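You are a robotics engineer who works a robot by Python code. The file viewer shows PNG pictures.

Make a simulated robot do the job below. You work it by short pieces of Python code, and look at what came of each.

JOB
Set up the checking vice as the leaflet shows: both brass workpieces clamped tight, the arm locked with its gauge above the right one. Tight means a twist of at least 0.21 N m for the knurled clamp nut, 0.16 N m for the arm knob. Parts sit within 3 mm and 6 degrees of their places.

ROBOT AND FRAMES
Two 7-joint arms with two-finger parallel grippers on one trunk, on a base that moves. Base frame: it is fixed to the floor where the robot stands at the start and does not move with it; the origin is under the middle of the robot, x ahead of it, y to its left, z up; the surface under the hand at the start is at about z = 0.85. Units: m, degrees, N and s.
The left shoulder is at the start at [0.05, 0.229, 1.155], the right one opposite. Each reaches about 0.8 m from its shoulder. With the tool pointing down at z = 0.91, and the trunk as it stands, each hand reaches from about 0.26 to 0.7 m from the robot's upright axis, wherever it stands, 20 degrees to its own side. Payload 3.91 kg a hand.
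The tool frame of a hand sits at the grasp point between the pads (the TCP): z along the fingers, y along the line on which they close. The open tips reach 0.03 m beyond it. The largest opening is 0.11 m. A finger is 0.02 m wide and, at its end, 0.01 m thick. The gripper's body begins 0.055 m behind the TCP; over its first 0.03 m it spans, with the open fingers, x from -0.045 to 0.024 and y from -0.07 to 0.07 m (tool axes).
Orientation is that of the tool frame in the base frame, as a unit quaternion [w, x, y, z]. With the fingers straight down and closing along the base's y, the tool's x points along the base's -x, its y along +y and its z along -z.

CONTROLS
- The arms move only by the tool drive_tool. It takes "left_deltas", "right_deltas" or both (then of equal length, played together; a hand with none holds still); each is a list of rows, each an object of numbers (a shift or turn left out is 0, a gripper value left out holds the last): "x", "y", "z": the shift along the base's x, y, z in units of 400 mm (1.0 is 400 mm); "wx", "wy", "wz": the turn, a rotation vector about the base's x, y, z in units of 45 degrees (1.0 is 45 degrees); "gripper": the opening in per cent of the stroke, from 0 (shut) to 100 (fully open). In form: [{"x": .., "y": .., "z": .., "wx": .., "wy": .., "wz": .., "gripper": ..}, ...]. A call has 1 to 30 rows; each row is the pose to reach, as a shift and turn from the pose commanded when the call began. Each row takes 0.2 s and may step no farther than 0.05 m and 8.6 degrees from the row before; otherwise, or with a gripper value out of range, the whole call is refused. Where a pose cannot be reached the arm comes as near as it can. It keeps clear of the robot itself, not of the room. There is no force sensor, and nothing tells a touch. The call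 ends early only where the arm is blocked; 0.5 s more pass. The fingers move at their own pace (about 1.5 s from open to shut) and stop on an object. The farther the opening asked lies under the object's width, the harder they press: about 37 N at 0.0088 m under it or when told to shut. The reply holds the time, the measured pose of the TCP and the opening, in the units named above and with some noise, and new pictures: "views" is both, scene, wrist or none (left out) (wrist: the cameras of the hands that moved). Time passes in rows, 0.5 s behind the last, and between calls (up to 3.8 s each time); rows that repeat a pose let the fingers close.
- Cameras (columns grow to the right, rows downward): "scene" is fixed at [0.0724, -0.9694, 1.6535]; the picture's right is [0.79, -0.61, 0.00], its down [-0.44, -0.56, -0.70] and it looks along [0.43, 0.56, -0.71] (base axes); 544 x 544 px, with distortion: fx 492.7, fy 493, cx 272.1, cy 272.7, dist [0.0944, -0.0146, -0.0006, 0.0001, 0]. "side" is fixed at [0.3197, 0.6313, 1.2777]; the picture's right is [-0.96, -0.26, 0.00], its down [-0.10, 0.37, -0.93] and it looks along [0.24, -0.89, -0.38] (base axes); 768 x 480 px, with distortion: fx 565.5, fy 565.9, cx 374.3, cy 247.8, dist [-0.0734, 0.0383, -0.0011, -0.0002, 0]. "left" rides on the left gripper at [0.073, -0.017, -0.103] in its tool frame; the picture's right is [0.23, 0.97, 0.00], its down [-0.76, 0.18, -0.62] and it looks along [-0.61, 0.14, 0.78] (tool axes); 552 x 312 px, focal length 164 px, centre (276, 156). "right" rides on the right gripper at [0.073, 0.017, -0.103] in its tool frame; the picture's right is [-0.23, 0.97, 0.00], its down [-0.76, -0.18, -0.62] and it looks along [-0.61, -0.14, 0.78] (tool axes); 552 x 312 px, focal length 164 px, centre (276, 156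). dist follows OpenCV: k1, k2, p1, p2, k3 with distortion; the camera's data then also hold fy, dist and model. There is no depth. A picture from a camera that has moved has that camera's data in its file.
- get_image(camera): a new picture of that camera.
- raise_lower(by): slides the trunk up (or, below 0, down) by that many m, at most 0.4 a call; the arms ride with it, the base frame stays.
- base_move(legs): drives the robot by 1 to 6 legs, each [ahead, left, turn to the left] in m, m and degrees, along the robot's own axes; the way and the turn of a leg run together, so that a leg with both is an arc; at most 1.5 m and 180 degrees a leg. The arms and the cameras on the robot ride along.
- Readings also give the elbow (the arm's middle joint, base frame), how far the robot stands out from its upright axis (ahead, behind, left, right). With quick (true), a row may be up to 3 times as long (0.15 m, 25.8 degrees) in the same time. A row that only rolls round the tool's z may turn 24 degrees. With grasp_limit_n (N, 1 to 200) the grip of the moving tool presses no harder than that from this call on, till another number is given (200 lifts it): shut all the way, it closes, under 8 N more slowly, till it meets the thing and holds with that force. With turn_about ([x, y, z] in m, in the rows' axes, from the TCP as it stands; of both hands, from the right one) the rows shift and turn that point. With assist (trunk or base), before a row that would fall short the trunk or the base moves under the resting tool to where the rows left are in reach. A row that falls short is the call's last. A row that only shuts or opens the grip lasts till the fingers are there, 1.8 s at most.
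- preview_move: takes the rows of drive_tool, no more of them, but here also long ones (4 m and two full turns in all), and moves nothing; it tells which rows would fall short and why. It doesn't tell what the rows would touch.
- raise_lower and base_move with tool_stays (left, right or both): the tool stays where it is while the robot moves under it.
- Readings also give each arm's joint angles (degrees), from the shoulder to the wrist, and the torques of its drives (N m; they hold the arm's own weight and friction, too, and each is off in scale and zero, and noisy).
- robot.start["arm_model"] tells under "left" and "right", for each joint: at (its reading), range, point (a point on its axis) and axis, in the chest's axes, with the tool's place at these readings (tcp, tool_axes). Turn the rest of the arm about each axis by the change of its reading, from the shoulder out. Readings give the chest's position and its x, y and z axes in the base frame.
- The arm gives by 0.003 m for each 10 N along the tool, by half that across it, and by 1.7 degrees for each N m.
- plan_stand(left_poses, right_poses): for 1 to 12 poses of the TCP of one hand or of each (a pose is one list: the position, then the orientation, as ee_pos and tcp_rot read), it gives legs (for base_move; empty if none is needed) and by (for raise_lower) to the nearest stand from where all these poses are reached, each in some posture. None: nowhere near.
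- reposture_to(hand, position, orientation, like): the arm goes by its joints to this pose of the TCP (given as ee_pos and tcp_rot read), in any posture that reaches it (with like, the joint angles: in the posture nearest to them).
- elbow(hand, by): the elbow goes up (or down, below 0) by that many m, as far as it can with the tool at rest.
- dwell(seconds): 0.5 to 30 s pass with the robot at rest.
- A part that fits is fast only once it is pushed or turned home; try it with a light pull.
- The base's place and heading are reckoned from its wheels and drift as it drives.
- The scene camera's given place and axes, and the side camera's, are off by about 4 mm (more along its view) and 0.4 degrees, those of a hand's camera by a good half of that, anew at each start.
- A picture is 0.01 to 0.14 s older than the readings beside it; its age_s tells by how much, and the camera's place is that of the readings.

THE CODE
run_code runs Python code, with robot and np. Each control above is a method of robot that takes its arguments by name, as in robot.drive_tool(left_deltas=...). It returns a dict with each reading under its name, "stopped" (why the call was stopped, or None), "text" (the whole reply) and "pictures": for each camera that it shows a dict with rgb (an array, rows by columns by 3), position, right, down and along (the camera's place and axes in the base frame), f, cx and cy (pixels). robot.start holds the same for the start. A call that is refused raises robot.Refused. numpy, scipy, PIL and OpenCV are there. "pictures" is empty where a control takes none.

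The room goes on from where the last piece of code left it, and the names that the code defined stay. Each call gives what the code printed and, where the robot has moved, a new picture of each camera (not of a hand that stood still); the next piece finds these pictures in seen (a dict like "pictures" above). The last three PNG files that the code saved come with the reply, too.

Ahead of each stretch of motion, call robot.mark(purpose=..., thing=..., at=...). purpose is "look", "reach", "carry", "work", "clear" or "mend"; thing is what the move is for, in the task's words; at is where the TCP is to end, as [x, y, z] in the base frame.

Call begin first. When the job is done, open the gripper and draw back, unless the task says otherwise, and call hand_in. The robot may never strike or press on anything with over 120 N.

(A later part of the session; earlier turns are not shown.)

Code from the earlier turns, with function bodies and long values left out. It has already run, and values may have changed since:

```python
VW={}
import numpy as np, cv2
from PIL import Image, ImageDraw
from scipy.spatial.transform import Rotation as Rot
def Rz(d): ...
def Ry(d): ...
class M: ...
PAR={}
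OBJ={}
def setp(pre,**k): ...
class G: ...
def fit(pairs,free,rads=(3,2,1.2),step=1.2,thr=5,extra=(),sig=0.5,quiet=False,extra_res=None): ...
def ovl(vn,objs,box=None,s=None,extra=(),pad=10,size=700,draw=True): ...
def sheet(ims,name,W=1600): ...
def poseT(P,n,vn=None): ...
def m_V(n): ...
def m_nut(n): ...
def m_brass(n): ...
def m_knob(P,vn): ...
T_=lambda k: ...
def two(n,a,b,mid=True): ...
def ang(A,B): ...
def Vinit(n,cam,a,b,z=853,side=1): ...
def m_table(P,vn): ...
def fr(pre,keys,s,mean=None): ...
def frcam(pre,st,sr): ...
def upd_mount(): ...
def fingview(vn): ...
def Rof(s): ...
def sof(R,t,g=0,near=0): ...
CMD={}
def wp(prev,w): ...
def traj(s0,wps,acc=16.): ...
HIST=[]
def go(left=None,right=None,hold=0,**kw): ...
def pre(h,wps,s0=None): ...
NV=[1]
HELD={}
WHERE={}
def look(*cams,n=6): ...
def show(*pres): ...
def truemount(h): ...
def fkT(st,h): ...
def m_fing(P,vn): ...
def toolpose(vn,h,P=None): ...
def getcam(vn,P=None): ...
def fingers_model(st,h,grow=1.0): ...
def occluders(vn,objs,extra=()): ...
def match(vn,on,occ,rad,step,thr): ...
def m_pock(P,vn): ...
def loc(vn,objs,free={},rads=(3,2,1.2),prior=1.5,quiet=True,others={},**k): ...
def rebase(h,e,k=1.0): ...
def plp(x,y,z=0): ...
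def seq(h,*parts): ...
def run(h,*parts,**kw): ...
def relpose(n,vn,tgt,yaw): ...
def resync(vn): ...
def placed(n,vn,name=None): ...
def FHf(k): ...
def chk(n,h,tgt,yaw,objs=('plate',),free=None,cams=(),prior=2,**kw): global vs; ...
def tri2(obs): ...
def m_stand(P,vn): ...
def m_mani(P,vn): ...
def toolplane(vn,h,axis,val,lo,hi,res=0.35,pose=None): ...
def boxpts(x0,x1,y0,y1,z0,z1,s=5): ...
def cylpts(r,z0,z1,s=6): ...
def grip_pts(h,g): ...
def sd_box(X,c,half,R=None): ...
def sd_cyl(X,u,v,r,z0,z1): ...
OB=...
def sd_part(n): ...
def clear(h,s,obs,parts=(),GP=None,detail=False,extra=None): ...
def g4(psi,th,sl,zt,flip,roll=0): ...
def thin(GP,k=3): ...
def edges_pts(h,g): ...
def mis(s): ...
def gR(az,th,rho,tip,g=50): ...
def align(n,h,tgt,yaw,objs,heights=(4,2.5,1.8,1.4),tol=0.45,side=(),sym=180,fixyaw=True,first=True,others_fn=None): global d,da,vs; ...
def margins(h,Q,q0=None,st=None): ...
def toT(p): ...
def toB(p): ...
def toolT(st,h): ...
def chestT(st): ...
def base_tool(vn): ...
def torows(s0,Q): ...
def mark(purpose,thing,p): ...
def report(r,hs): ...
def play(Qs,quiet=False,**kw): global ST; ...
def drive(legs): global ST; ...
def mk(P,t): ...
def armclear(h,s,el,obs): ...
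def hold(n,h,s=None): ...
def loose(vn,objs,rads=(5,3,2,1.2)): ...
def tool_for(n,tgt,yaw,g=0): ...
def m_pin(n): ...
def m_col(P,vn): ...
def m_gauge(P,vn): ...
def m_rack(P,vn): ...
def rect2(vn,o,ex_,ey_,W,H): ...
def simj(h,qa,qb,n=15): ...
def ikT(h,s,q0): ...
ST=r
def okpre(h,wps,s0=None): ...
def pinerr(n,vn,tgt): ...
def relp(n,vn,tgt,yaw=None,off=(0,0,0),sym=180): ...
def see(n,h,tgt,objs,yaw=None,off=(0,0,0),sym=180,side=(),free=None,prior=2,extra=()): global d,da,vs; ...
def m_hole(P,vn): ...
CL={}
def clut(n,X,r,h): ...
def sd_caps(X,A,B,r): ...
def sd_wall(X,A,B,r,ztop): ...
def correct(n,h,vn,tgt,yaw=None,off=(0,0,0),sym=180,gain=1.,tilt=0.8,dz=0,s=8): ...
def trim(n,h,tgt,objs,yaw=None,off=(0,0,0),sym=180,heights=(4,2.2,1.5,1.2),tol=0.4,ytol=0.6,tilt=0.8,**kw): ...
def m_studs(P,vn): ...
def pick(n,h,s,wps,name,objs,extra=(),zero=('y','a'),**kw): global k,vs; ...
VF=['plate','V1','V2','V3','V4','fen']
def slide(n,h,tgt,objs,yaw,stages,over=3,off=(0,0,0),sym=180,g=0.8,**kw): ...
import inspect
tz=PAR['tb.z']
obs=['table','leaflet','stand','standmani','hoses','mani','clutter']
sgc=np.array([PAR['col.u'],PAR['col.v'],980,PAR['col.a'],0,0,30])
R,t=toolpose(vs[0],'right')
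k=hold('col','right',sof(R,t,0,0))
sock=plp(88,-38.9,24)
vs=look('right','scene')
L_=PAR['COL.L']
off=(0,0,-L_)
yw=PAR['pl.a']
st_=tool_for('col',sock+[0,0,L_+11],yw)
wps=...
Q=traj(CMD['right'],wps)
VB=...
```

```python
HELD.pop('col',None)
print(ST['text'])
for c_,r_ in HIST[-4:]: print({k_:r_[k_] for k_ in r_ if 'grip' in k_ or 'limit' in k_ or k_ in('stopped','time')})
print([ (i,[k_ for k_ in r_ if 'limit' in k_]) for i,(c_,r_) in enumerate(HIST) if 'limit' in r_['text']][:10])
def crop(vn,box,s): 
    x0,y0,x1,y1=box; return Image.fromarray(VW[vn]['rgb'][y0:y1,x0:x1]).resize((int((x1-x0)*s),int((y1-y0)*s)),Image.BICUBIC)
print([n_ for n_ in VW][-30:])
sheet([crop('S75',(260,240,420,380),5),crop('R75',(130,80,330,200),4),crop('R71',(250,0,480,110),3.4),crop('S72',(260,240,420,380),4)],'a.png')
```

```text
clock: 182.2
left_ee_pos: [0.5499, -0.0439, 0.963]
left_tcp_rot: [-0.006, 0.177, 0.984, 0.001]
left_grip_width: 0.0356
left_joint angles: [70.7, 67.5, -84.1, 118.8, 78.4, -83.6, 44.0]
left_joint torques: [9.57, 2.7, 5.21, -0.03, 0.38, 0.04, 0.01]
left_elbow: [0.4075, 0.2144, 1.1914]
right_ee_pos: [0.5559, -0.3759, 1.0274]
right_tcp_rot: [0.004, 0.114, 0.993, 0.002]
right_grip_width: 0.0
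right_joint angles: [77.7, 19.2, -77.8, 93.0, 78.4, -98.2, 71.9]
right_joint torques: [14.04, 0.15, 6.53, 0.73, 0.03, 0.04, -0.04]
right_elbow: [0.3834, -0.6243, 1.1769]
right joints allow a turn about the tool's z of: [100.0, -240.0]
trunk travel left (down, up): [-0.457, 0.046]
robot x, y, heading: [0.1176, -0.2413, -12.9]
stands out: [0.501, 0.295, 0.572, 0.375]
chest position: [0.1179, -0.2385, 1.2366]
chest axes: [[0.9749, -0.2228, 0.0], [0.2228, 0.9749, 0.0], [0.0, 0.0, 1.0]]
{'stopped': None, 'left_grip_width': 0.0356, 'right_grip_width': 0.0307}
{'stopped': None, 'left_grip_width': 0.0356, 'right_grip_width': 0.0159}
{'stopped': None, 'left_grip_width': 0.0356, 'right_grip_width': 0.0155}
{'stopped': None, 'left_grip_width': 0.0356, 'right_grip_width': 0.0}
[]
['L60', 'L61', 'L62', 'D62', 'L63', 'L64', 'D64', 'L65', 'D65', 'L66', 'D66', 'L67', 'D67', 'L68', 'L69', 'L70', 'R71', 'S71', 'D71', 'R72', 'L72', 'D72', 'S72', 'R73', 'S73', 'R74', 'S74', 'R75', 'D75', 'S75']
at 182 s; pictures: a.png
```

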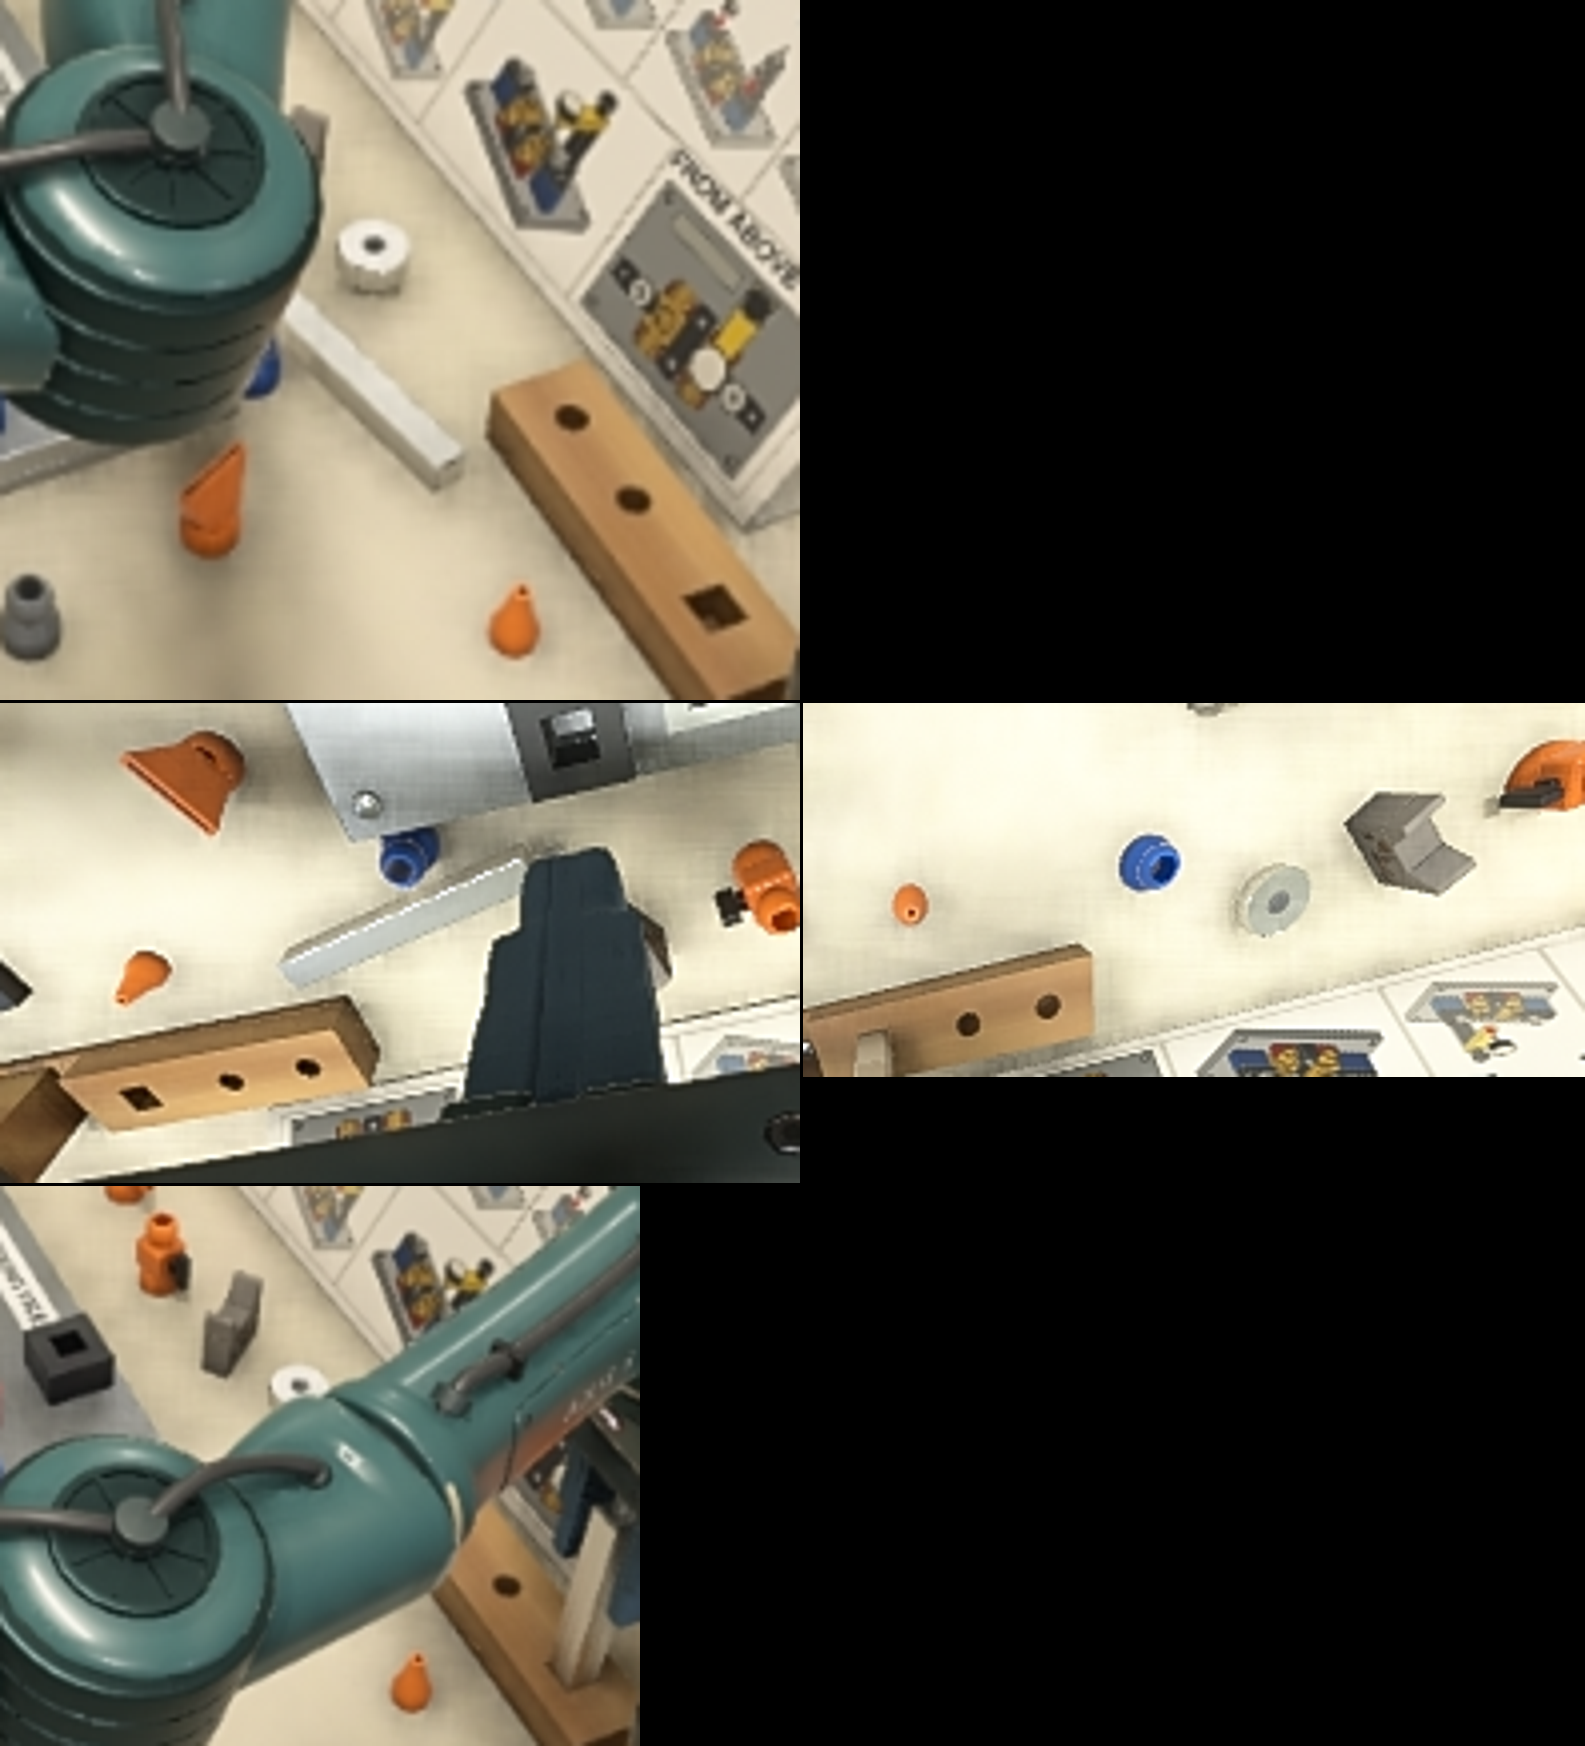

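```python
def onz(vn,uv,z):
    c=getcam(vn); r=c.ray(np.array(uv,float)); return c.o+r*(z-c.o[2])/r[2]
def cp(box,s,p): return (box[0]+(p[0]+.5)/s-.5,box[1]+(p[1]+.5)/s-.5)
for z in (870,875,880):
    print(z,'before top',onz('R71',cp((250,0),3.4,(1161-803,864-703)),z).round(1),'now top',onz('R75',cp((130,80),4,(401,867-703)),z).round(1))
print('before base',onz('R71',cp((250,0),3.4,(1148-803,863-703)),856).round(1),'now base',onz('R75',cp((130,80),4,(414,847-703)),856).round(1))
a_=onz('S75',cp((260,240),5,(447,455)),866); b_=onz('S75',cp((260,240),5,(297,305)),866); print(a_,b_)
a2=onz('R75',cp((130,80),4,(292,975-703)),866); b2_=onz('R75',cp((130,80),4,(521,875-703)),866); print(a2,b2_)
show('n2'); show('pl'); show('PL')
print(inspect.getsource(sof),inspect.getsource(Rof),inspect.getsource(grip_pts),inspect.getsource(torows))
```

```text
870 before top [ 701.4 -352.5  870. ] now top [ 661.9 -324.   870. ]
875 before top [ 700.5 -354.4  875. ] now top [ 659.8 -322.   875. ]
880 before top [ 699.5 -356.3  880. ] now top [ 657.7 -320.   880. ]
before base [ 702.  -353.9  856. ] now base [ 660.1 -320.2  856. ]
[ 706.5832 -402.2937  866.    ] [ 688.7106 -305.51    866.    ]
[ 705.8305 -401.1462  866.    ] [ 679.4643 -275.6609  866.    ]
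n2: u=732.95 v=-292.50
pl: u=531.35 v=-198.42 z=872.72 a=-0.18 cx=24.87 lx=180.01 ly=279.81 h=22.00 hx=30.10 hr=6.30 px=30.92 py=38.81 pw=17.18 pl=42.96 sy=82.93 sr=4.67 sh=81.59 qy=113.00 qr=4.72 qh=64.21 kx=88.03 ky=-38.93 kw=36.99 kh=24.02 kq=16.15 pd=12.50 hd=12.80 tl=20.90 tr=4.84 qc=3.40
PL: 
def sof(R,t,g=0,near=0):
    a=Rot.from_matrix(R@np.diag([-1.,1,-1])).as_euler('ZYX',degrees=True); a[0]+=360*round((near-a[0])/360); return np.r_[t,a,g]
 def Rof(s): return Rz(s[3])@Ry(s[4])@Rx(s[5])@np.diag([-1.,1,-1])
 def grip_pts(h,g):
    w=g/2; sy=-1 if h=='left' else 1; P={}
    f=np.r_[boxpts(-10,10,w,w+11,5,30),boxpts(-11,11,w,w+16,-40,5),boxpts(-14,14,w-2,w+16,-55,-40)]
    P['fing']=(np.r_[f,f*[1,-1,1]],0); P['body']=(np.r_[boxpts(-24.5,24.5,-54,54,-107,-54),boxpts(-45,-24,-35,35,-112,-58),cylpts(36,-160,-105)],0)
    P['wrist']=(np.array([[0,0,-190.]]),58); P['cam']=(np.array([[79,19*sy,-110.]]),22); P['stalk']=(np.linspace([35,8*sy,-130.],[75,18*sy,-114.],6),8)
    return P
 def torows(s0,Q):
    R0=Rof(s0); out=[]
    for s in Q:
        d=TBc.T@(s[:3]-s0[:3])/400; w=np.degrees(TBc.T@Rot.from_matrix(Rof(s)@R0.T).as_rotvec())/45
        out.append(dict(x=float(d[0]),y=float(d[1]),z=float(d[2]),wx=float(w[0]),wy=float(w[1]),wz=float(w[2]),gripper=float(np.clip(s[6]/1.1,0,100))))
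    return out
at 182 s; pictures: none, as the robot has not moved
```

```python
import linecache
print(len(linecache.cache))
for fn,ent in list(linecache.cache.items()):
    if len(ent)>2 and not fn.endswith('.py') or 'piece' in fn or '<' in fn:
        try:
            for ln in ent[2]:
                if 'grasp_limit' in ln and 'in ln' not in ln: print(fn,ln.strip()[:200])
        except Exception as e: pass
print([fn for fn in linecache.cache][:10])
print([(round(r_['clock'],1),r_['right_grip_width'],round(c_['right'][6])) for c_,r_ in HIST if c_['right'][6]<1])
print([(round(r_['clock'],1),r_['left_grip_width']) for c_,r_ in HIST if c_['left'][6]<1])
```

```text
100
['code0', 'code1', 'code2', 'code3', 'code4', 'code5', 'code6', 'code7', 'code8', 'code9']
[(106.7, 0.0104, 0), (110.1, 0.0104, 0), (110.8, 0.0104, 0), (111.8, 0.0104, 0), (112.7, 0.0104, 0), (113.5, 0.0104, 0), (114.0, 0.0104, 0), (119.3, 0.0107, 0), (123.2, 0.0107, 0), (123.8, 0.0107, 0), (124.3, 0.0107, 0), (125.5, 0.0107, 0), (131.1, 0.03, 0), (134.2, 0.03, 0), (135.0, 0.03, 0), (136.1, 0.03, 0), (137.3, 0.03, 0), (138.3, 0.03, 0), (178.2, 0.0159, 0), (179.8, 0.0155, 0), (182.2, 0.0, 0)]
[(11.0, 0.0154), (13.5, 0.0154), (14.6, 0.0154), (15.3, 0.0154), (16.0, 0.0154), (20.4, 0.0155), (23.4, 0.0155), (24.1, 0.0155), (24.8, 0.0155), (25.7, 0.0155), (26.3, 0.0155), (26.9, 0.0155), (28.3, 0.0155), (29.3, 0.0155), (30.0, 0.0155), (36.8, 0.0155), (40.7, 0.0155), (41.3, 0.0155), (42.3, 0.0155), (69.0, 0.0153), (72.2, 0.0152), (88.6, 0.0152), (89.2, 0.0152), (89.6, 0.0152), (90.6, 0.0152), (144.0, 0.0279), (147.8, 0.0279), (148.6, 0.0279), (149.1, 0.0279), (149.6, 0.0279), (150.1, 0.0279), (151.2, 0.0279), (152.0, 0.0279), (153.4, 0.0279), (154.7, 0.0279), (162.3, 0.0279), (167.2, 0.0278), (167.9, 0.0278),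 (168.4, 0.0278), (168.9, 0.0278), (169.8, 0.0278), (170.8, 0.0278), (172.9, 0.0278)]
at 182 s; pictures: none, as the robot has not moved
```

```python
for v_ in ('R75','S75','D75'): VW[v_]['held']={}; VW[v_]['where']=dict(VW[v_]['where'],col='colf')
WHERE['col']='colf'
e_=np.array([b2_[0]-a2[0],b2_[1]-a2[1]]); e_/=np.linalg.norm(e_)
setp('colf',u=706.2+e_[0]*135,v=-401.7+e_[1]*135,z=8.05,a=np.degrees(np.arctan2(e_[1],e_[0])),ty=90,tx=0)
def m_link(P,vn):
    p=G(P,'LK'); m=M(); m.cylinder(0,0,p.r0,0,p.h0,top=True,bot=True); m.cylinder(0,0,p.r1,p.h0,p.h,top=True,bot=False); return m.at(*poseT(P,'link',vn))
OBJ['link']=m_link; setp('LK',r0=11,h0=12,r1=8,h=25); setp('link',u=701.5,v=-353.5); setp('linkf',u=660,v=-321); WHERE['link']='linkf'
for v_ in ('R75','S75','D75'): VW[v_]['where']['link']='linkf'
fit({'R75':VB+['col','rack']},{**frcam('R75',1.5,.1),**fr('colf','u v a',3)},extra=['p1','p2'])
c75=getcam('R75')
for D in (24,30,36):
    print(D,[c75.proj(plp(88.03+8.07,-38.93+y_,24-D)).round(1) for y_ in(-8,8)])
print('top',[c75.proj(plp(88.03+x_,-38.93+y_,24)).round(1) for x_ in(-8.07,8.07) for y_ in(-8,8)])
sheet([ovl('R75',['col','link'],box=(190,100,280,160),s=9),crop('R75',(262,78,286,100),30),ovl('S75',['col','link'],box=(300,280,365,345),s=9),ovl('R71',['link'],box=(330,30,370,65),s=12),ovl('D75',['link','col'],box=(372,195,420,230),s=10)],'a.png')
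```

```text
R75/plate n750 e0.31 R75/V1 n150 e0.28 R75/V2 n162 e0.31 R75/fen n154 e0.75 R75/b2 n259 e0.47 R75/col n349 e0.26 R75/rack n686 e0.19
R75: tx=0.18(0.12) ty=-1.89(0.09) tz=0.71(0.09) rx=-0.06(0.03) ry=-0.07(0.05) rz=-0.04(0.01) 
colf: u=678.68(0.24) v=-271.77(0.60) a=101.98(0.16) 
24 [array([268.6,  90.4]), array([279. ,  87.9])]
30 [array([268.8,  89.1]), array([278.9,  86.7])]
36 [array([268.8,  87.9]), array([278.8,  85.5])]
top [array([265.2,  84.1]), array([276.8,  81.2]), array([268.2,  95.9]), array([279.3,  93.3])]
at 182 s; pictures: a.png
```

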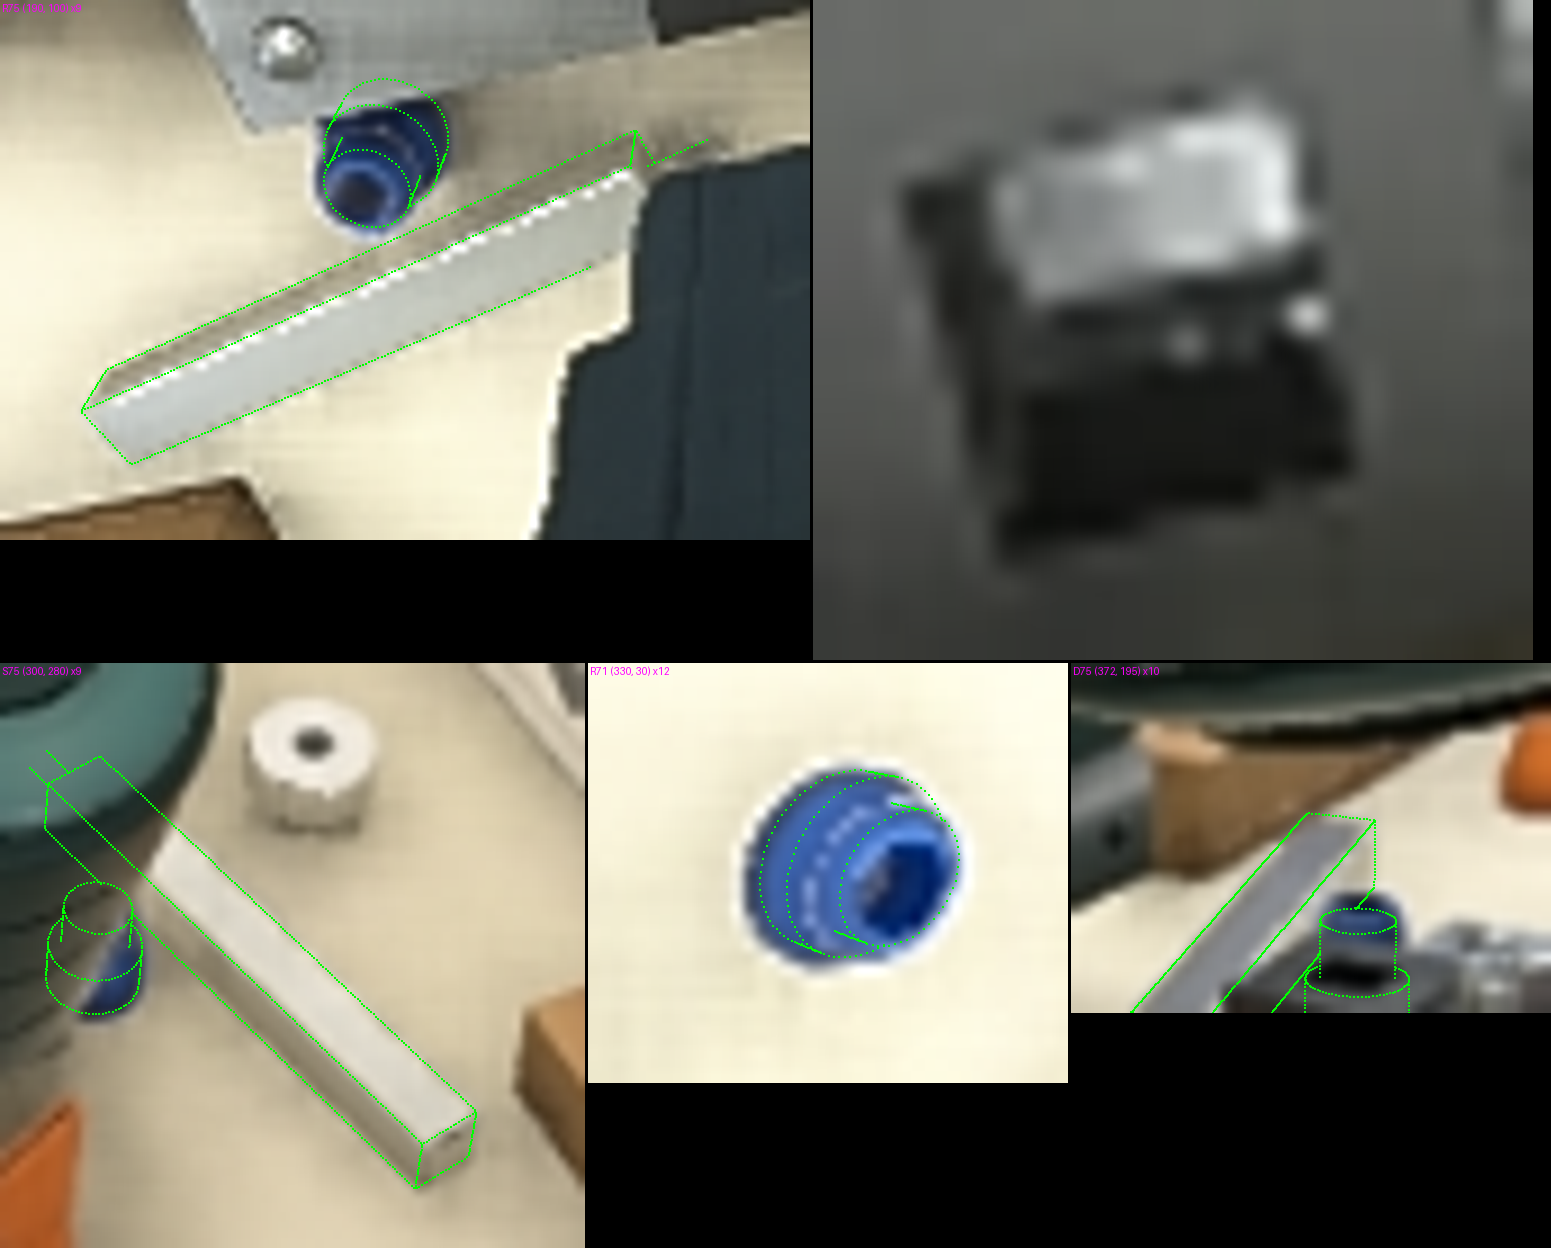

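```python
setp('LK',r0=11.5,h0=11,r1=8.7,h=29)
nz=tri2([('R75',cp((130,80),4,(170,796-703))),('S75',cp((260,240),5,(213,472)))])
lk=tri2([('R75',cp((190,100),9,(359,196))),('D75',cp((372,195),10,(1363-1071,901-663)))])
PAR['linkf.u'],PAR['linkf.v']=lk[:2]
l0=onz('R71',cp((330,30),12,(900-588,888-663)),lk[2]); print('link was',l0,'moved',np.hypot(*(l0-lk)[:2]))
def colgrasp(st=-20.5,lean=38,g=24,gap=1.8):
    R,t=poseT(PAR,'colf'); R=Rz(PAR['colf.a'])@Ry(90); e=R[:,2]; C=np.array([PAR['colf.u'],PAR['colf.v'],0])-e*L_/2
    tip=C+e*st; tip[2]=tz+gap+10*np.sin(np.radians(lean)); s=np.r_[0,0,0,PAR['colf.a'],lean,0,g]; s[:3]=tip-30*Rof(s)[:,2]; return s
sg=colgrasp(); print(sg)
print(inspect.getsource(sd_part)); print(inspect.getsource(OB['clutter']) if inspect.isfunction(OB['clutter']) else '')
```

```text
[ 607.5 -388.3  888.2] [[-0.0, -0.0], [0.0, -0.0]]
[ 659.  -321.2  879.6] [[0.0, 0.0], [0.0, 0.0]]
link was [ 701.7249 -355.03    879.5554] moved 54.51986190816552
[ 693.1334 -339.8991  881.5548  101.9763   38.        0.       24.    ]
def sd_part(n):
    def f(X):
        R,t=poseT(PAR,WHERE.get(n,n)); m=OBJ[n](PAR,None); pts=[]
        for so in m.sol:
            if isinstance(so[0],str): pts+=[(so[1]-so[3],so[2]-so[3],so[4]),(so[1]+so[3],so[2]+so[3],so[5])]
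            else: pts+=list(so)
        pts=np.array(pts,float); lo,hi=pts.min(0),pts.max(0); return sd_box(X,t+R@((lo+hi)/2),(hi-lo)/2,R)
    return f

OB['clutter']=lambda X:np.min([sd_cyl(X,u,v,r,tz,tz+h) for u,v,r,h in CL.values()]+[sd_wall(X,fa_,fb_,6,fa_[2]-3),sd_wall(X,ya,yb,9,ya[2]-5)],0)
at 182 s; pictures: none, as the robot has not moved
```

```python
print(CL)
setp('link',u=701.7,v=-355.0); PAR['LK.h']=29.5
OB['link']=lambda X:np.minimum(sd_cyl(X,PAR['linkf.u'],PAR['linkf.v'],11.8,tz,tz+14),np.minimum(sd_cyl(X,PAR['linkf.u'],PAR['linkf.v'],9,tz,tz+26),sd_cyl(X,PAR['linkf.u'],PAR['linkf.v'],7,tz,tz+30)))
for k_,v_ in list(CL.items()):
    if np.hypot(v_[0]-701,v_[1]+354)<8: print('remove',k_); lkname=k_; lkold=CL.pop(k_)
ob2=['table','leaflet','clutter','link','plate','rack','studs']
for st in (-19,-20.5,-22,-24):
    print(st,clear('right',colgrasp(st),ob2,['n2'],detail=5))
sg=colgrasp(-22)
# in-hand seat and the insertion pose
def holdfull(n,h,Rt,tt,vn=None):
    R,t=poseT(PAR,WHERE.get(n,n)); k='h%s_%d'%(n,NV[0]); d_=Rt.T@(t-tt); e=Rot.from_matrix(Rt.T@R@np.diag([-1.,1,-1])).as_euler('YXZ',degrees=True)
    setp(k,x=d_[0],y=d_[1],z=d_[2],ty=e[0],tx=e[1],a=-e[2]); HELD[n]=(h,k); return k
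k=holdfull('col','right',Rof(sg),sg[:3]); show(k)
CMDsave=CMD['right'].copy(); CMD['right'][3]=90
s_in=tool_for('col',plp(88.03,-38.93,-12.5+L_),90+PAR['pl.a']); s_hv=s_in+[0,0,47,0,0,0,0]; CMD['right']=CMDsave; HELD.pop('col')
print(s_in); s_in[6]=16
print(clear('right',s_in,ob2,['b2','fen'],detail=6))
hv=sg.copy(); hv[2]+=45
wps=[dict(u=680,v=-325,z=990,a=80,ty=28,tx=0,g=24,r=40),dict(p=hv[:3],a=hv[3],ty=hv[4])]
print(okpre('right',wps)); print(okpre('right',wps+[dict(z=sg[2])]))
w2=[dict(dz=60,r=30),dict(p=s_hv[:3]+[15,-25,30],a=s_hv[3],ty=s_hv[4]+8,r=20),dict(p=s_hv[:3],ty=s_hv[4]),dict(p=s_in[:3])]
print(okpre('right',wps+[dict(z=sg[2])]+w2))
Q=traj(CMD['right'],wps+[dict(z=sg[2])]+w2); mm=margins('right',Q)
for i in range(0,len(Q),3): print(i,Q[i].round(0),np.round(mm[i][0]),round(mm[i][2]),mm[i][3].round(),clear('right',Q[i],ob2,['b2','fen'],detail=1))
```

```text
{'cone1': (np.float64(693.0102022082823), np.float64(-480.2746858804021), 10, 30), 'grey1': (np.float64(521.5962764279652), np.float64(-407.2892534007191), 12, 35), 'blue1': (np.float64(482.6699232038229), np.float64(-474.1421613818527), 12, 35), 'Ybase': (np.float64(552.6445429516281), np.float64(-526.9898472685416), 12, 30), 'long1': (np.float64(623.4689601111374), np.float64(-552.9160738134817), 12, 62), 'blue2': (np.float64(614.5798685333832), np.float64(-639.3780489125868), 12, 35), 'valve1': (np.float64(409.771096085557), np.float64(-550.3328706936145), 17, 58), 'blue3': (np.float64(702.6227925810117), np.float64(-355.94055418245125), 12, 35), 'fan': (np.float64(607.2359546680848), np.float64(-390.5460042993069), 12, 25), 'long2': (np.float64(415.75375143369524), np.float64(-294.27422759023625), 12, 62), 'blue4': (np.float64(424.98133866931084), np.float64(-235.40115564382427), 12, 35), 'cone2': (np.float64(422.2477130668629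), np.float64(-143.79818484922305), 10, 30), 'valve2': (np.float64(584.8010303534554), np.float64(2.804153512308858), 20, 58), 'grey2': (np.float64(643.34790396206), np.float64(-11.372571509375234), 12, 35), 'elbow': (np.float64(722.6647986592924), np.float64(-88.77390429123523), 22, 40), 'valve3': (np.float64(706.3428118235744), np.float64(-171.8827834825812), 22, 58), 'rustV': (np.float64(721.1353132703528), np.float64(-237.45813450597234), 24, 43), 'blue5': (np.float64(422.1999460760841), np.float64(298.3689290356348), 12, 35), 'blue6': (np.float64(618.5919228529282), np.float64(301.07763447971246), 12, 35), 'grey3': (np.float64(783.3711621876133), np.float64(300.6368498238575), 12, 35)}
remove blue3
-19 [(('fing', 'table'), 1.8), (('fing', 'link'), 3.5), (('body', 'clutter'), 6.8), (('fing', 'n2'), 16.2), (('fing', 'plate'), 17.4)]
-20.5 [(('fing', 'table'), 1.8), (('fing', 'link'), 4.6), (('body', 'clutter'), 7.2), (('fing', 'n2'), 17.4), (('fing', 'plate'), 17.7)]
-22 [(('fing', 'table'), 1.8), (('fing', 'link'), 5.8), (('body', 'clutter'), 7.8), (('fing', 'plate'), 18.0), (('fing', 'n2'), 18.7)]
-24 [(('fing', 'table'), 1.8), (('fing', 'link'), 7.6), (('body', 'clutter'), 8.9), (('fing', 'plate'), 18.6), (('fing', 'n2'), 20.2)]
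hcol_75: x=-70.56 y=-0.00 z=-25.24 ty=52.00 tx=0.00 a=-0.00
[ 619.1844 -261.1762  924.3034   89.8196  -52.        0.        0.    ]
[(('fing', 'plate'), 1.2), (('cam', 'clutter'), 14.9), (('body', 'b2'), 27.1), (('body', 'studs'), 29.6), (('fing', 'fen'), 30.1), (('stalk', 'clutter'), 34.6)]
preview: every row is in reach | my margin 19 err 0.0 end q [  85.    9. -115.   70.   71.  -95.  -36.]
True
preview: every row is in reach | my margin 19 err 0.0 end q [  78.    8. -112.   65.   64.  -94.  -37.]
True
preview: every row is in reach | my margin 18 err 0.0 end q [ 48.  41. -67.  93. 102. -51. -60.]
True
0 [ 622. -239. 1026.    2.    1.    0.    1.] [ 83.  21. -85.  93.  84. -93.  70.] 22 [ 512. -519. 1203.] [(('fing', 'studs'), 91.1)]
3 [ 636. -260. 1018.   20.    7.    0.    6.] [ 90.  20. -96.  85.  96. -89.  45.] 26 [ 515. -515. 1236.] [(('fing', 'plate'), 89.9)]
6 [ 652. -284. 1007.   42.   15.    0.   13.] [  93.   16. -103.   76.  100.  -93.   16.] 22 [ 520. -494. 1248.] [(('fing', 'plate'), 80.3)]
9 [ 669. -308.  997.   65.   23.    0.   19.] [  95.   12. -110.   70.   98.  -96.   -8.] 19 [ 524. -472. 1254.] [(('fing', 'plate'), 83.0)]
12 [ 683. -329.  975.   85.   30.    0.   24.] [  93.    9. -115.   70.   89.  -96.  -25.] 19 [ 525. -460. 1245.] [(('fing', 'link'), 64.7)]
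15 [ 693. -341.  929.  101.   38.    0.   24.] [  86.    9. -115.   70.   73.  -95.  -35.] 20 [ 525. -456. 1208.] [(('fing', 'link'), 35.3)]
18 [ 693. -341.  883.  102.   38.    0.   24.] [  78.    8. -112.   65.   65.  -93.  -37.] 22 [ 518. -450. 1166.] [(('fing', 'table'), 3.2)]
21 [ 691. -339.  944.  101.   34.    0.   24.] [  86.   12. -110.   74.   71.  -96.  -36.] 19 [ 523. -474. 1209.] [(('fing', 'link'), 42.0)]
24 [ 675. -324.  961.   98.   12.    0.   24.] [  87.   23. -102.   83.   82.  -86.  -36.] 29 [ 510. -530. 1217.] [(('fing', 'link'), 49.2)]
27 [ 658. -308.  977.   95.  -11.    0.   24.] [ 82.  34. -91.  90.  90. -75. -39.] 40 [ 483. -585. 1197.] [(('fing', 'plate'), 65.3)]
30 [ 641. -293.  994.   91.  -35.    0.   24.] [ 71.  43. -80.  96. 100. -63. -45.] 48 [ 445. -626. 1162.] [(('fing', 'plate'), 72.8)]
33 [ 624. -269.  980.   90.  -50.    0.   24.] [ 58.  45. -71.  99. 105. -53. -52.] 45 [ 419. -634. 1119.] [(('fing', 'plate'), 56.7)]
36 [ 619. -261.  934.   90.  -52.    0.   24.] [ 49.  42. -68.  95. 103. -51. -59.] 49 [ 407. -622. 1084.] [(('fing', 'plate'), 11.1)]
at 182 s; pictures: scene, side
```

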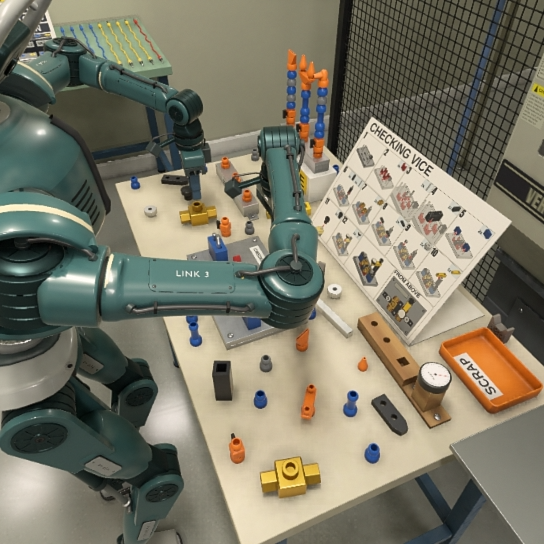

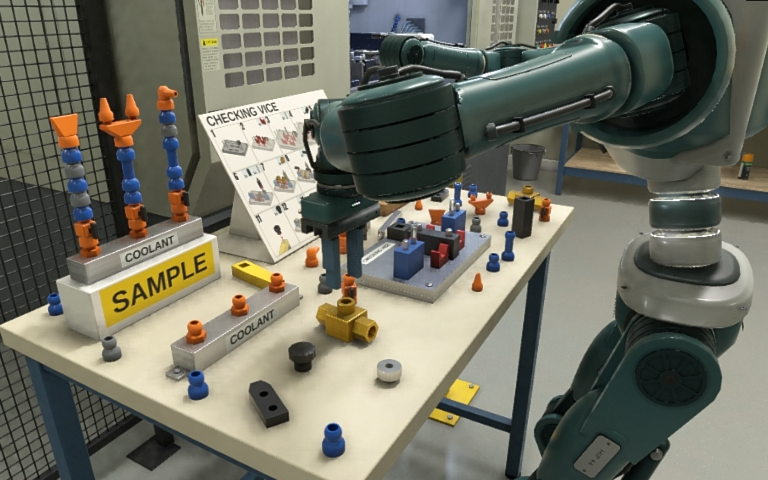

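```python
mark('mend','column',sg)
run('right',wps,grasp_limit_n=200)
vs=look('right','side','scene')
loc(vs[0],['plate','rack','col','b2'],fr('colf','u v a',1),extra=['link']); show('colf')
sheet([ovl(vs[0],['col','link','plate','rack'],box=(130,0,430,200),s=4),ovl(vs[1],['col','link'],box=(330,130,450,250),s=5),ovl(vs[2],['col','link'],box=(270,250,380,360),s=5)],'a.png')
```

```text
right cmd [ 693.4 -341.4  926.6  102.    38.     0.    24. ] err [ 0.4  2.4  1.6  0.  -0.   0.1] grip 22.9 q [84.2, 9.5, -111.8, 70.8, 68.8, -97.0, -36.2] tq [15.63, 0.46, 4.78, -0.46, -0.43, -0.44, -0.08] elbow [ 525. -463. 1197.]
t 186.1 chest [ 165. -202. 1233.] stopped None {"right joints allow a turn about the tool's z of": [220.0, -130.0]}
R76 cam-based tool - cmd [-0.49  2.01  1.3  -0.06  0.03 -0.02]
R76 tool - cmd [-0.4   0.92  1.49 -0.29  0.   -0.06]
colf: u=677.23 v=-272.39 z=8.05 a=102.91 ty=90.00 tx=0.00
at 186 s; pictures: scene, right, side, a.png
```

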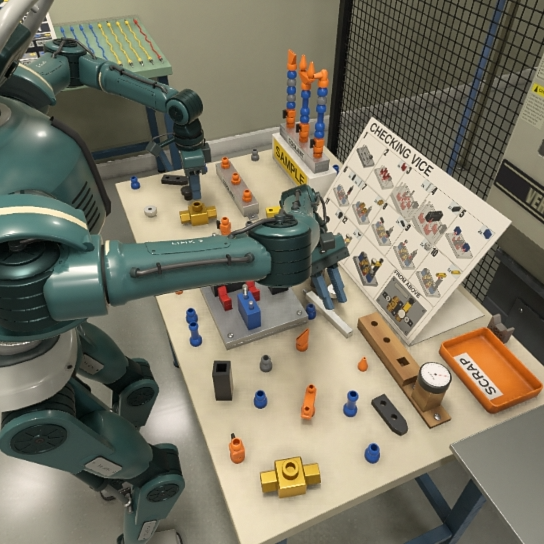

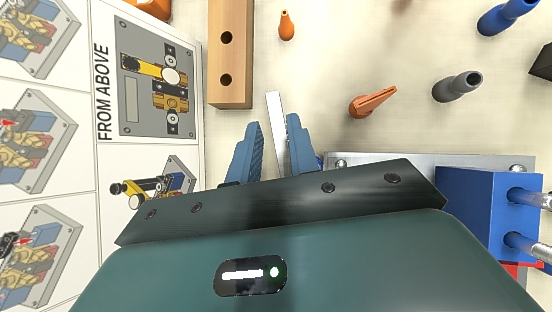

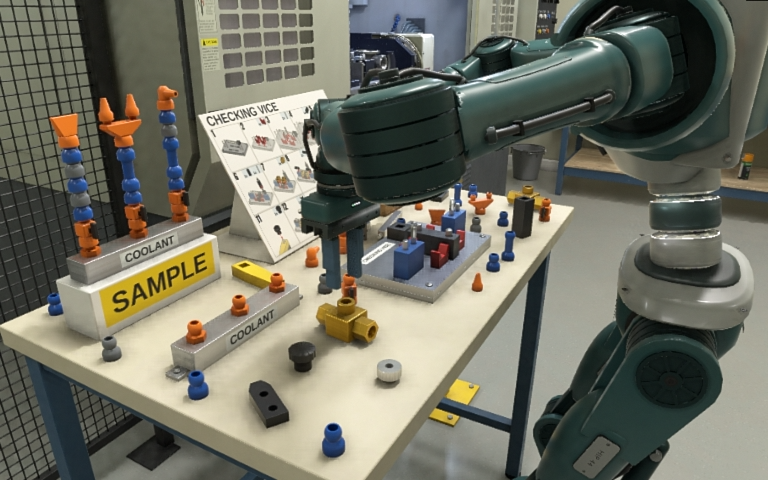

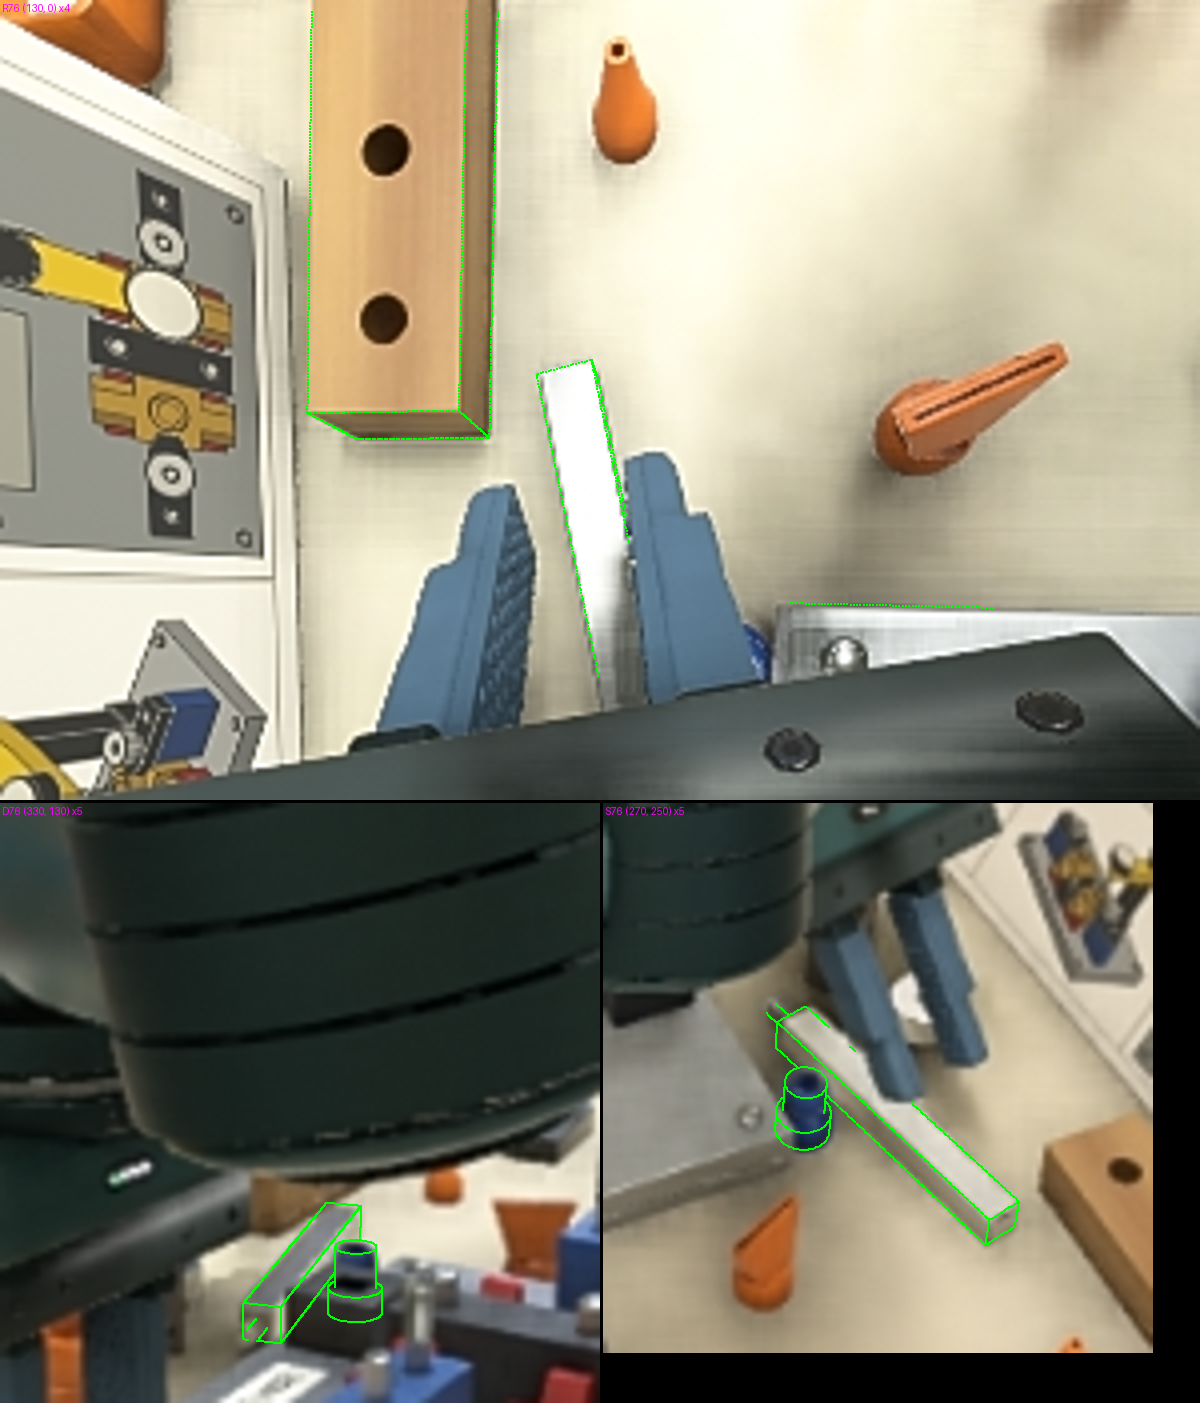

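```python
fit({'R75':['col'],vs[0]:['col'],vs[2]:['col']},fr('colf','u v a',1),extra=['link'])
sg=colgrasp(-21.5); print(sg,clear('right',sg,ob2,['n2'],detail=3))
run('right',[dict(u=sg[0]+.3,v=sg[1]-.6,a=sg[3],z=sg[2]+14,s=20,vc=10),dict(z=sg[2]-0.5,s=8)])
vs=look('right','side','scene')
e=loc(vs[0],['plate','rack','col'],{},extra=['link']); R,t=toolpose(vs[0],'right'); print('tool-target',t-sg[:3])
sheet([ovl(vs[0],['col','link','plate','rack'],box=(180,30,380,200),s=4),crop(vs[2],(290,260,370,350),7)],'a.png')
```

```text
R75/col n349 e0.26 R76/col n171 e0.78 S76/col n326 e0.29
colf: u=678.74(0.16) v=-272.18(0.18) a=102.01(0.10) 
[ 693.4339 -341.2791  881.5548  102.0068   38.        0.       24.    ] [(('fing', 'table'), 1.8), (('fing', 'link'), 5.8), (('body', 'clutter'), 7.8)]
right cmd [ 693.7 -341.9  881.1  102.    38.     0.    24. ] err [-0.2  1.4  0.1 -0.2 -0.   0. ] grip 22.9 q [79.0, 7.3, -113.2, 65.0, 65.9, -93.1, -36.4] tq [15.57, -0.34, 4.6, -0.35, -0.39, -0.54, -0.01] elbow [ 518. -448. 1166.]
t 187.4 chest [ 165. -202. 1233.] stopped None {"right joints allow a turn about the tool's z of": [260.0, -130.0]}
R77 cam-based tool - cmd [-0.18  1.01  0.29 -0.25 -0.02 -0.01]
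R77 tool - cmd [-0.38 -0.03  1.33 -0.13 -0.13  0.1 ]
tool-target [-0.0823 -0.6269  0.8266]
at 187 s; pictures: scene, right, side, a.png
```

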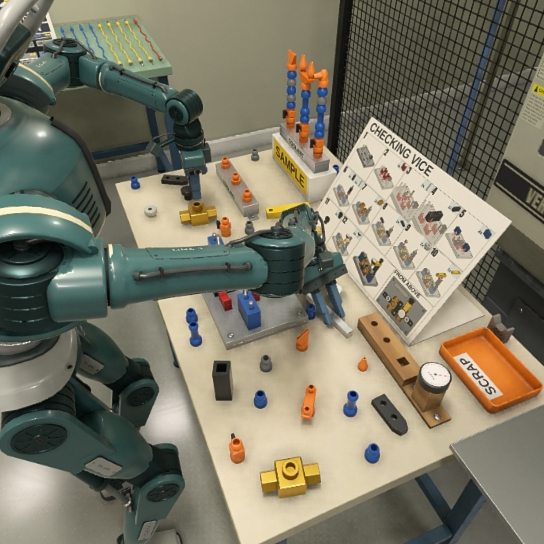

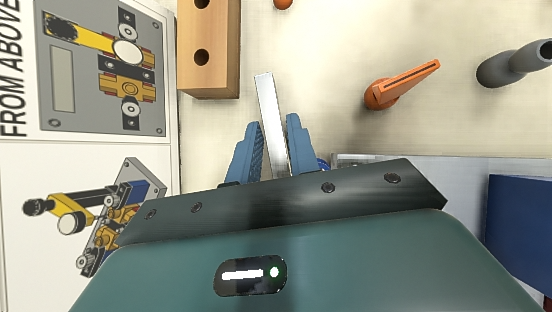

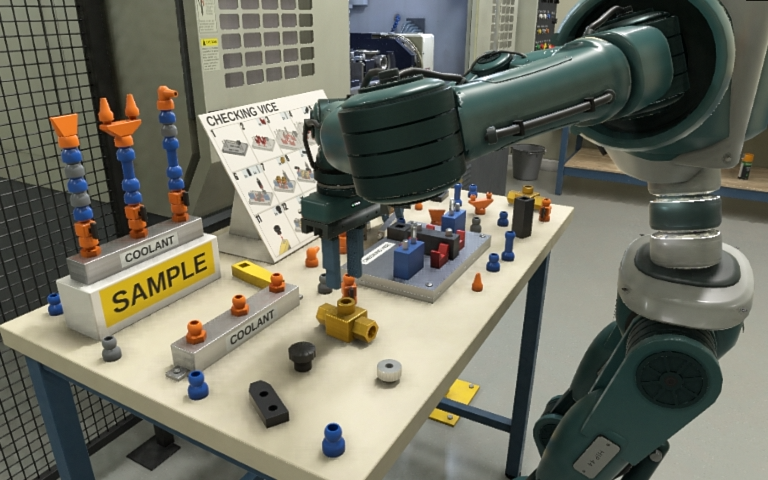

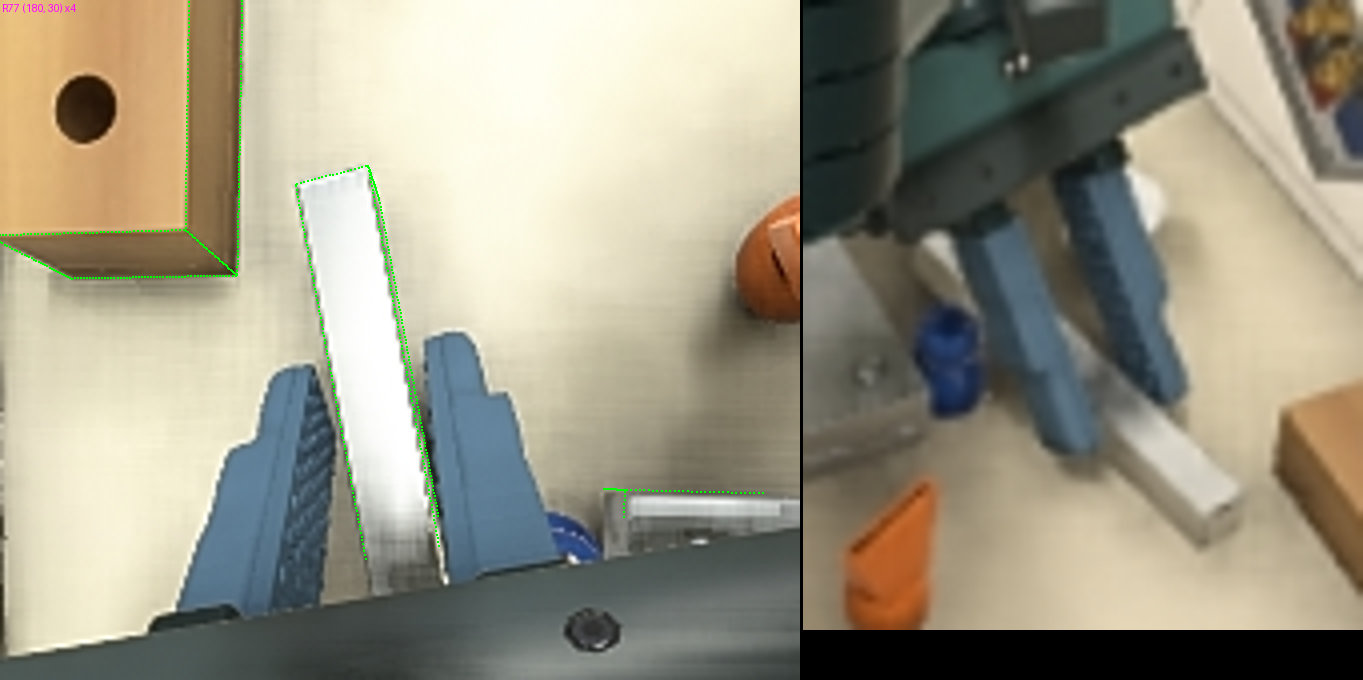

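```python
run('right',dict(g=0,n=2))
vs=look('right','scene'); vgr=vs[0]
loc(vs[0],['plate','rack'],{},extra=['link','col'])
R,t=toolpose(vs[0],'right'); k=holdfull('col','right',R,t); show(k); resync(vs[0])
run('right',[dict(dz=42,s=15)])
vs=look('right','scene')
loc(vs[0],['plate','rack'],{},extra=['link','col'])
sheet([ovl(vgr,['col'],box=(220,50,340,200),s=5),ovl(vs[0],['col'],box=(220,50,340,200),s=5),ovl(vs[1],['col','link'],box=(290,250,370,350),s=6)],'a.png')
```

```text
right cmd [ 693.7 -341.9  881.1  102.    38.     0.     0. ] err [-0.3  0.4  2.1 -0.  -0.1 -0. ] grip 15.4 q [79.1, 7.3, -113.1, 65.1, 66.0, -93.2, -36.4] tq [15.9, 0.11, 4.89, -0.76, -0.4, -0.66, -0.04] elbow [ 518. -448. 1166.]
t 188.2 chest [ 165. -202. 1233.] stopped None {"right joints allow a turn about the tool's z of": [260.0, -130.0]}
R78 cam-based tool - cmd [-0.15  0.64  1.86 -0.13  0.06 -0.12]
R78 tool - cmd [-0.35  0.49  1.14 -0.16  0.05 -0.08]
hcol_78: x=-70.61 y=0.10 z=-24.55 ty=51.95 tx=0.12 a=0.06
right cmd [ 693.4 -341.4  924.2  102.    38.     0.     0. ] err [ 0.3 -0.9 -0.5 -0.1 -0.1  0. ] grip 15.4 q [83.2, 9.6, -110.7, 70.4, 67.6, -97.5, -36.4] tq [16.69, -0.08, 5.88, -0.78, -0.49, -0.91, -0.05] elbow [ 522. -463. 1190.]
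t 189.5 chest [ 165. -202. 1233.] stopped None {"right joints allow a turn about the tool's z of": [220.0, -130.0]}
R79 cam-based tool - cmd [ 0.74 -0.42  0.07 -0.23 -0.02 -0.12]
R79 tool - cmd [-0.13 -0.56 -0.65 -0.3  -0.03 -0.17]
at 189 s; pictures: scene, right, side, a.png
```

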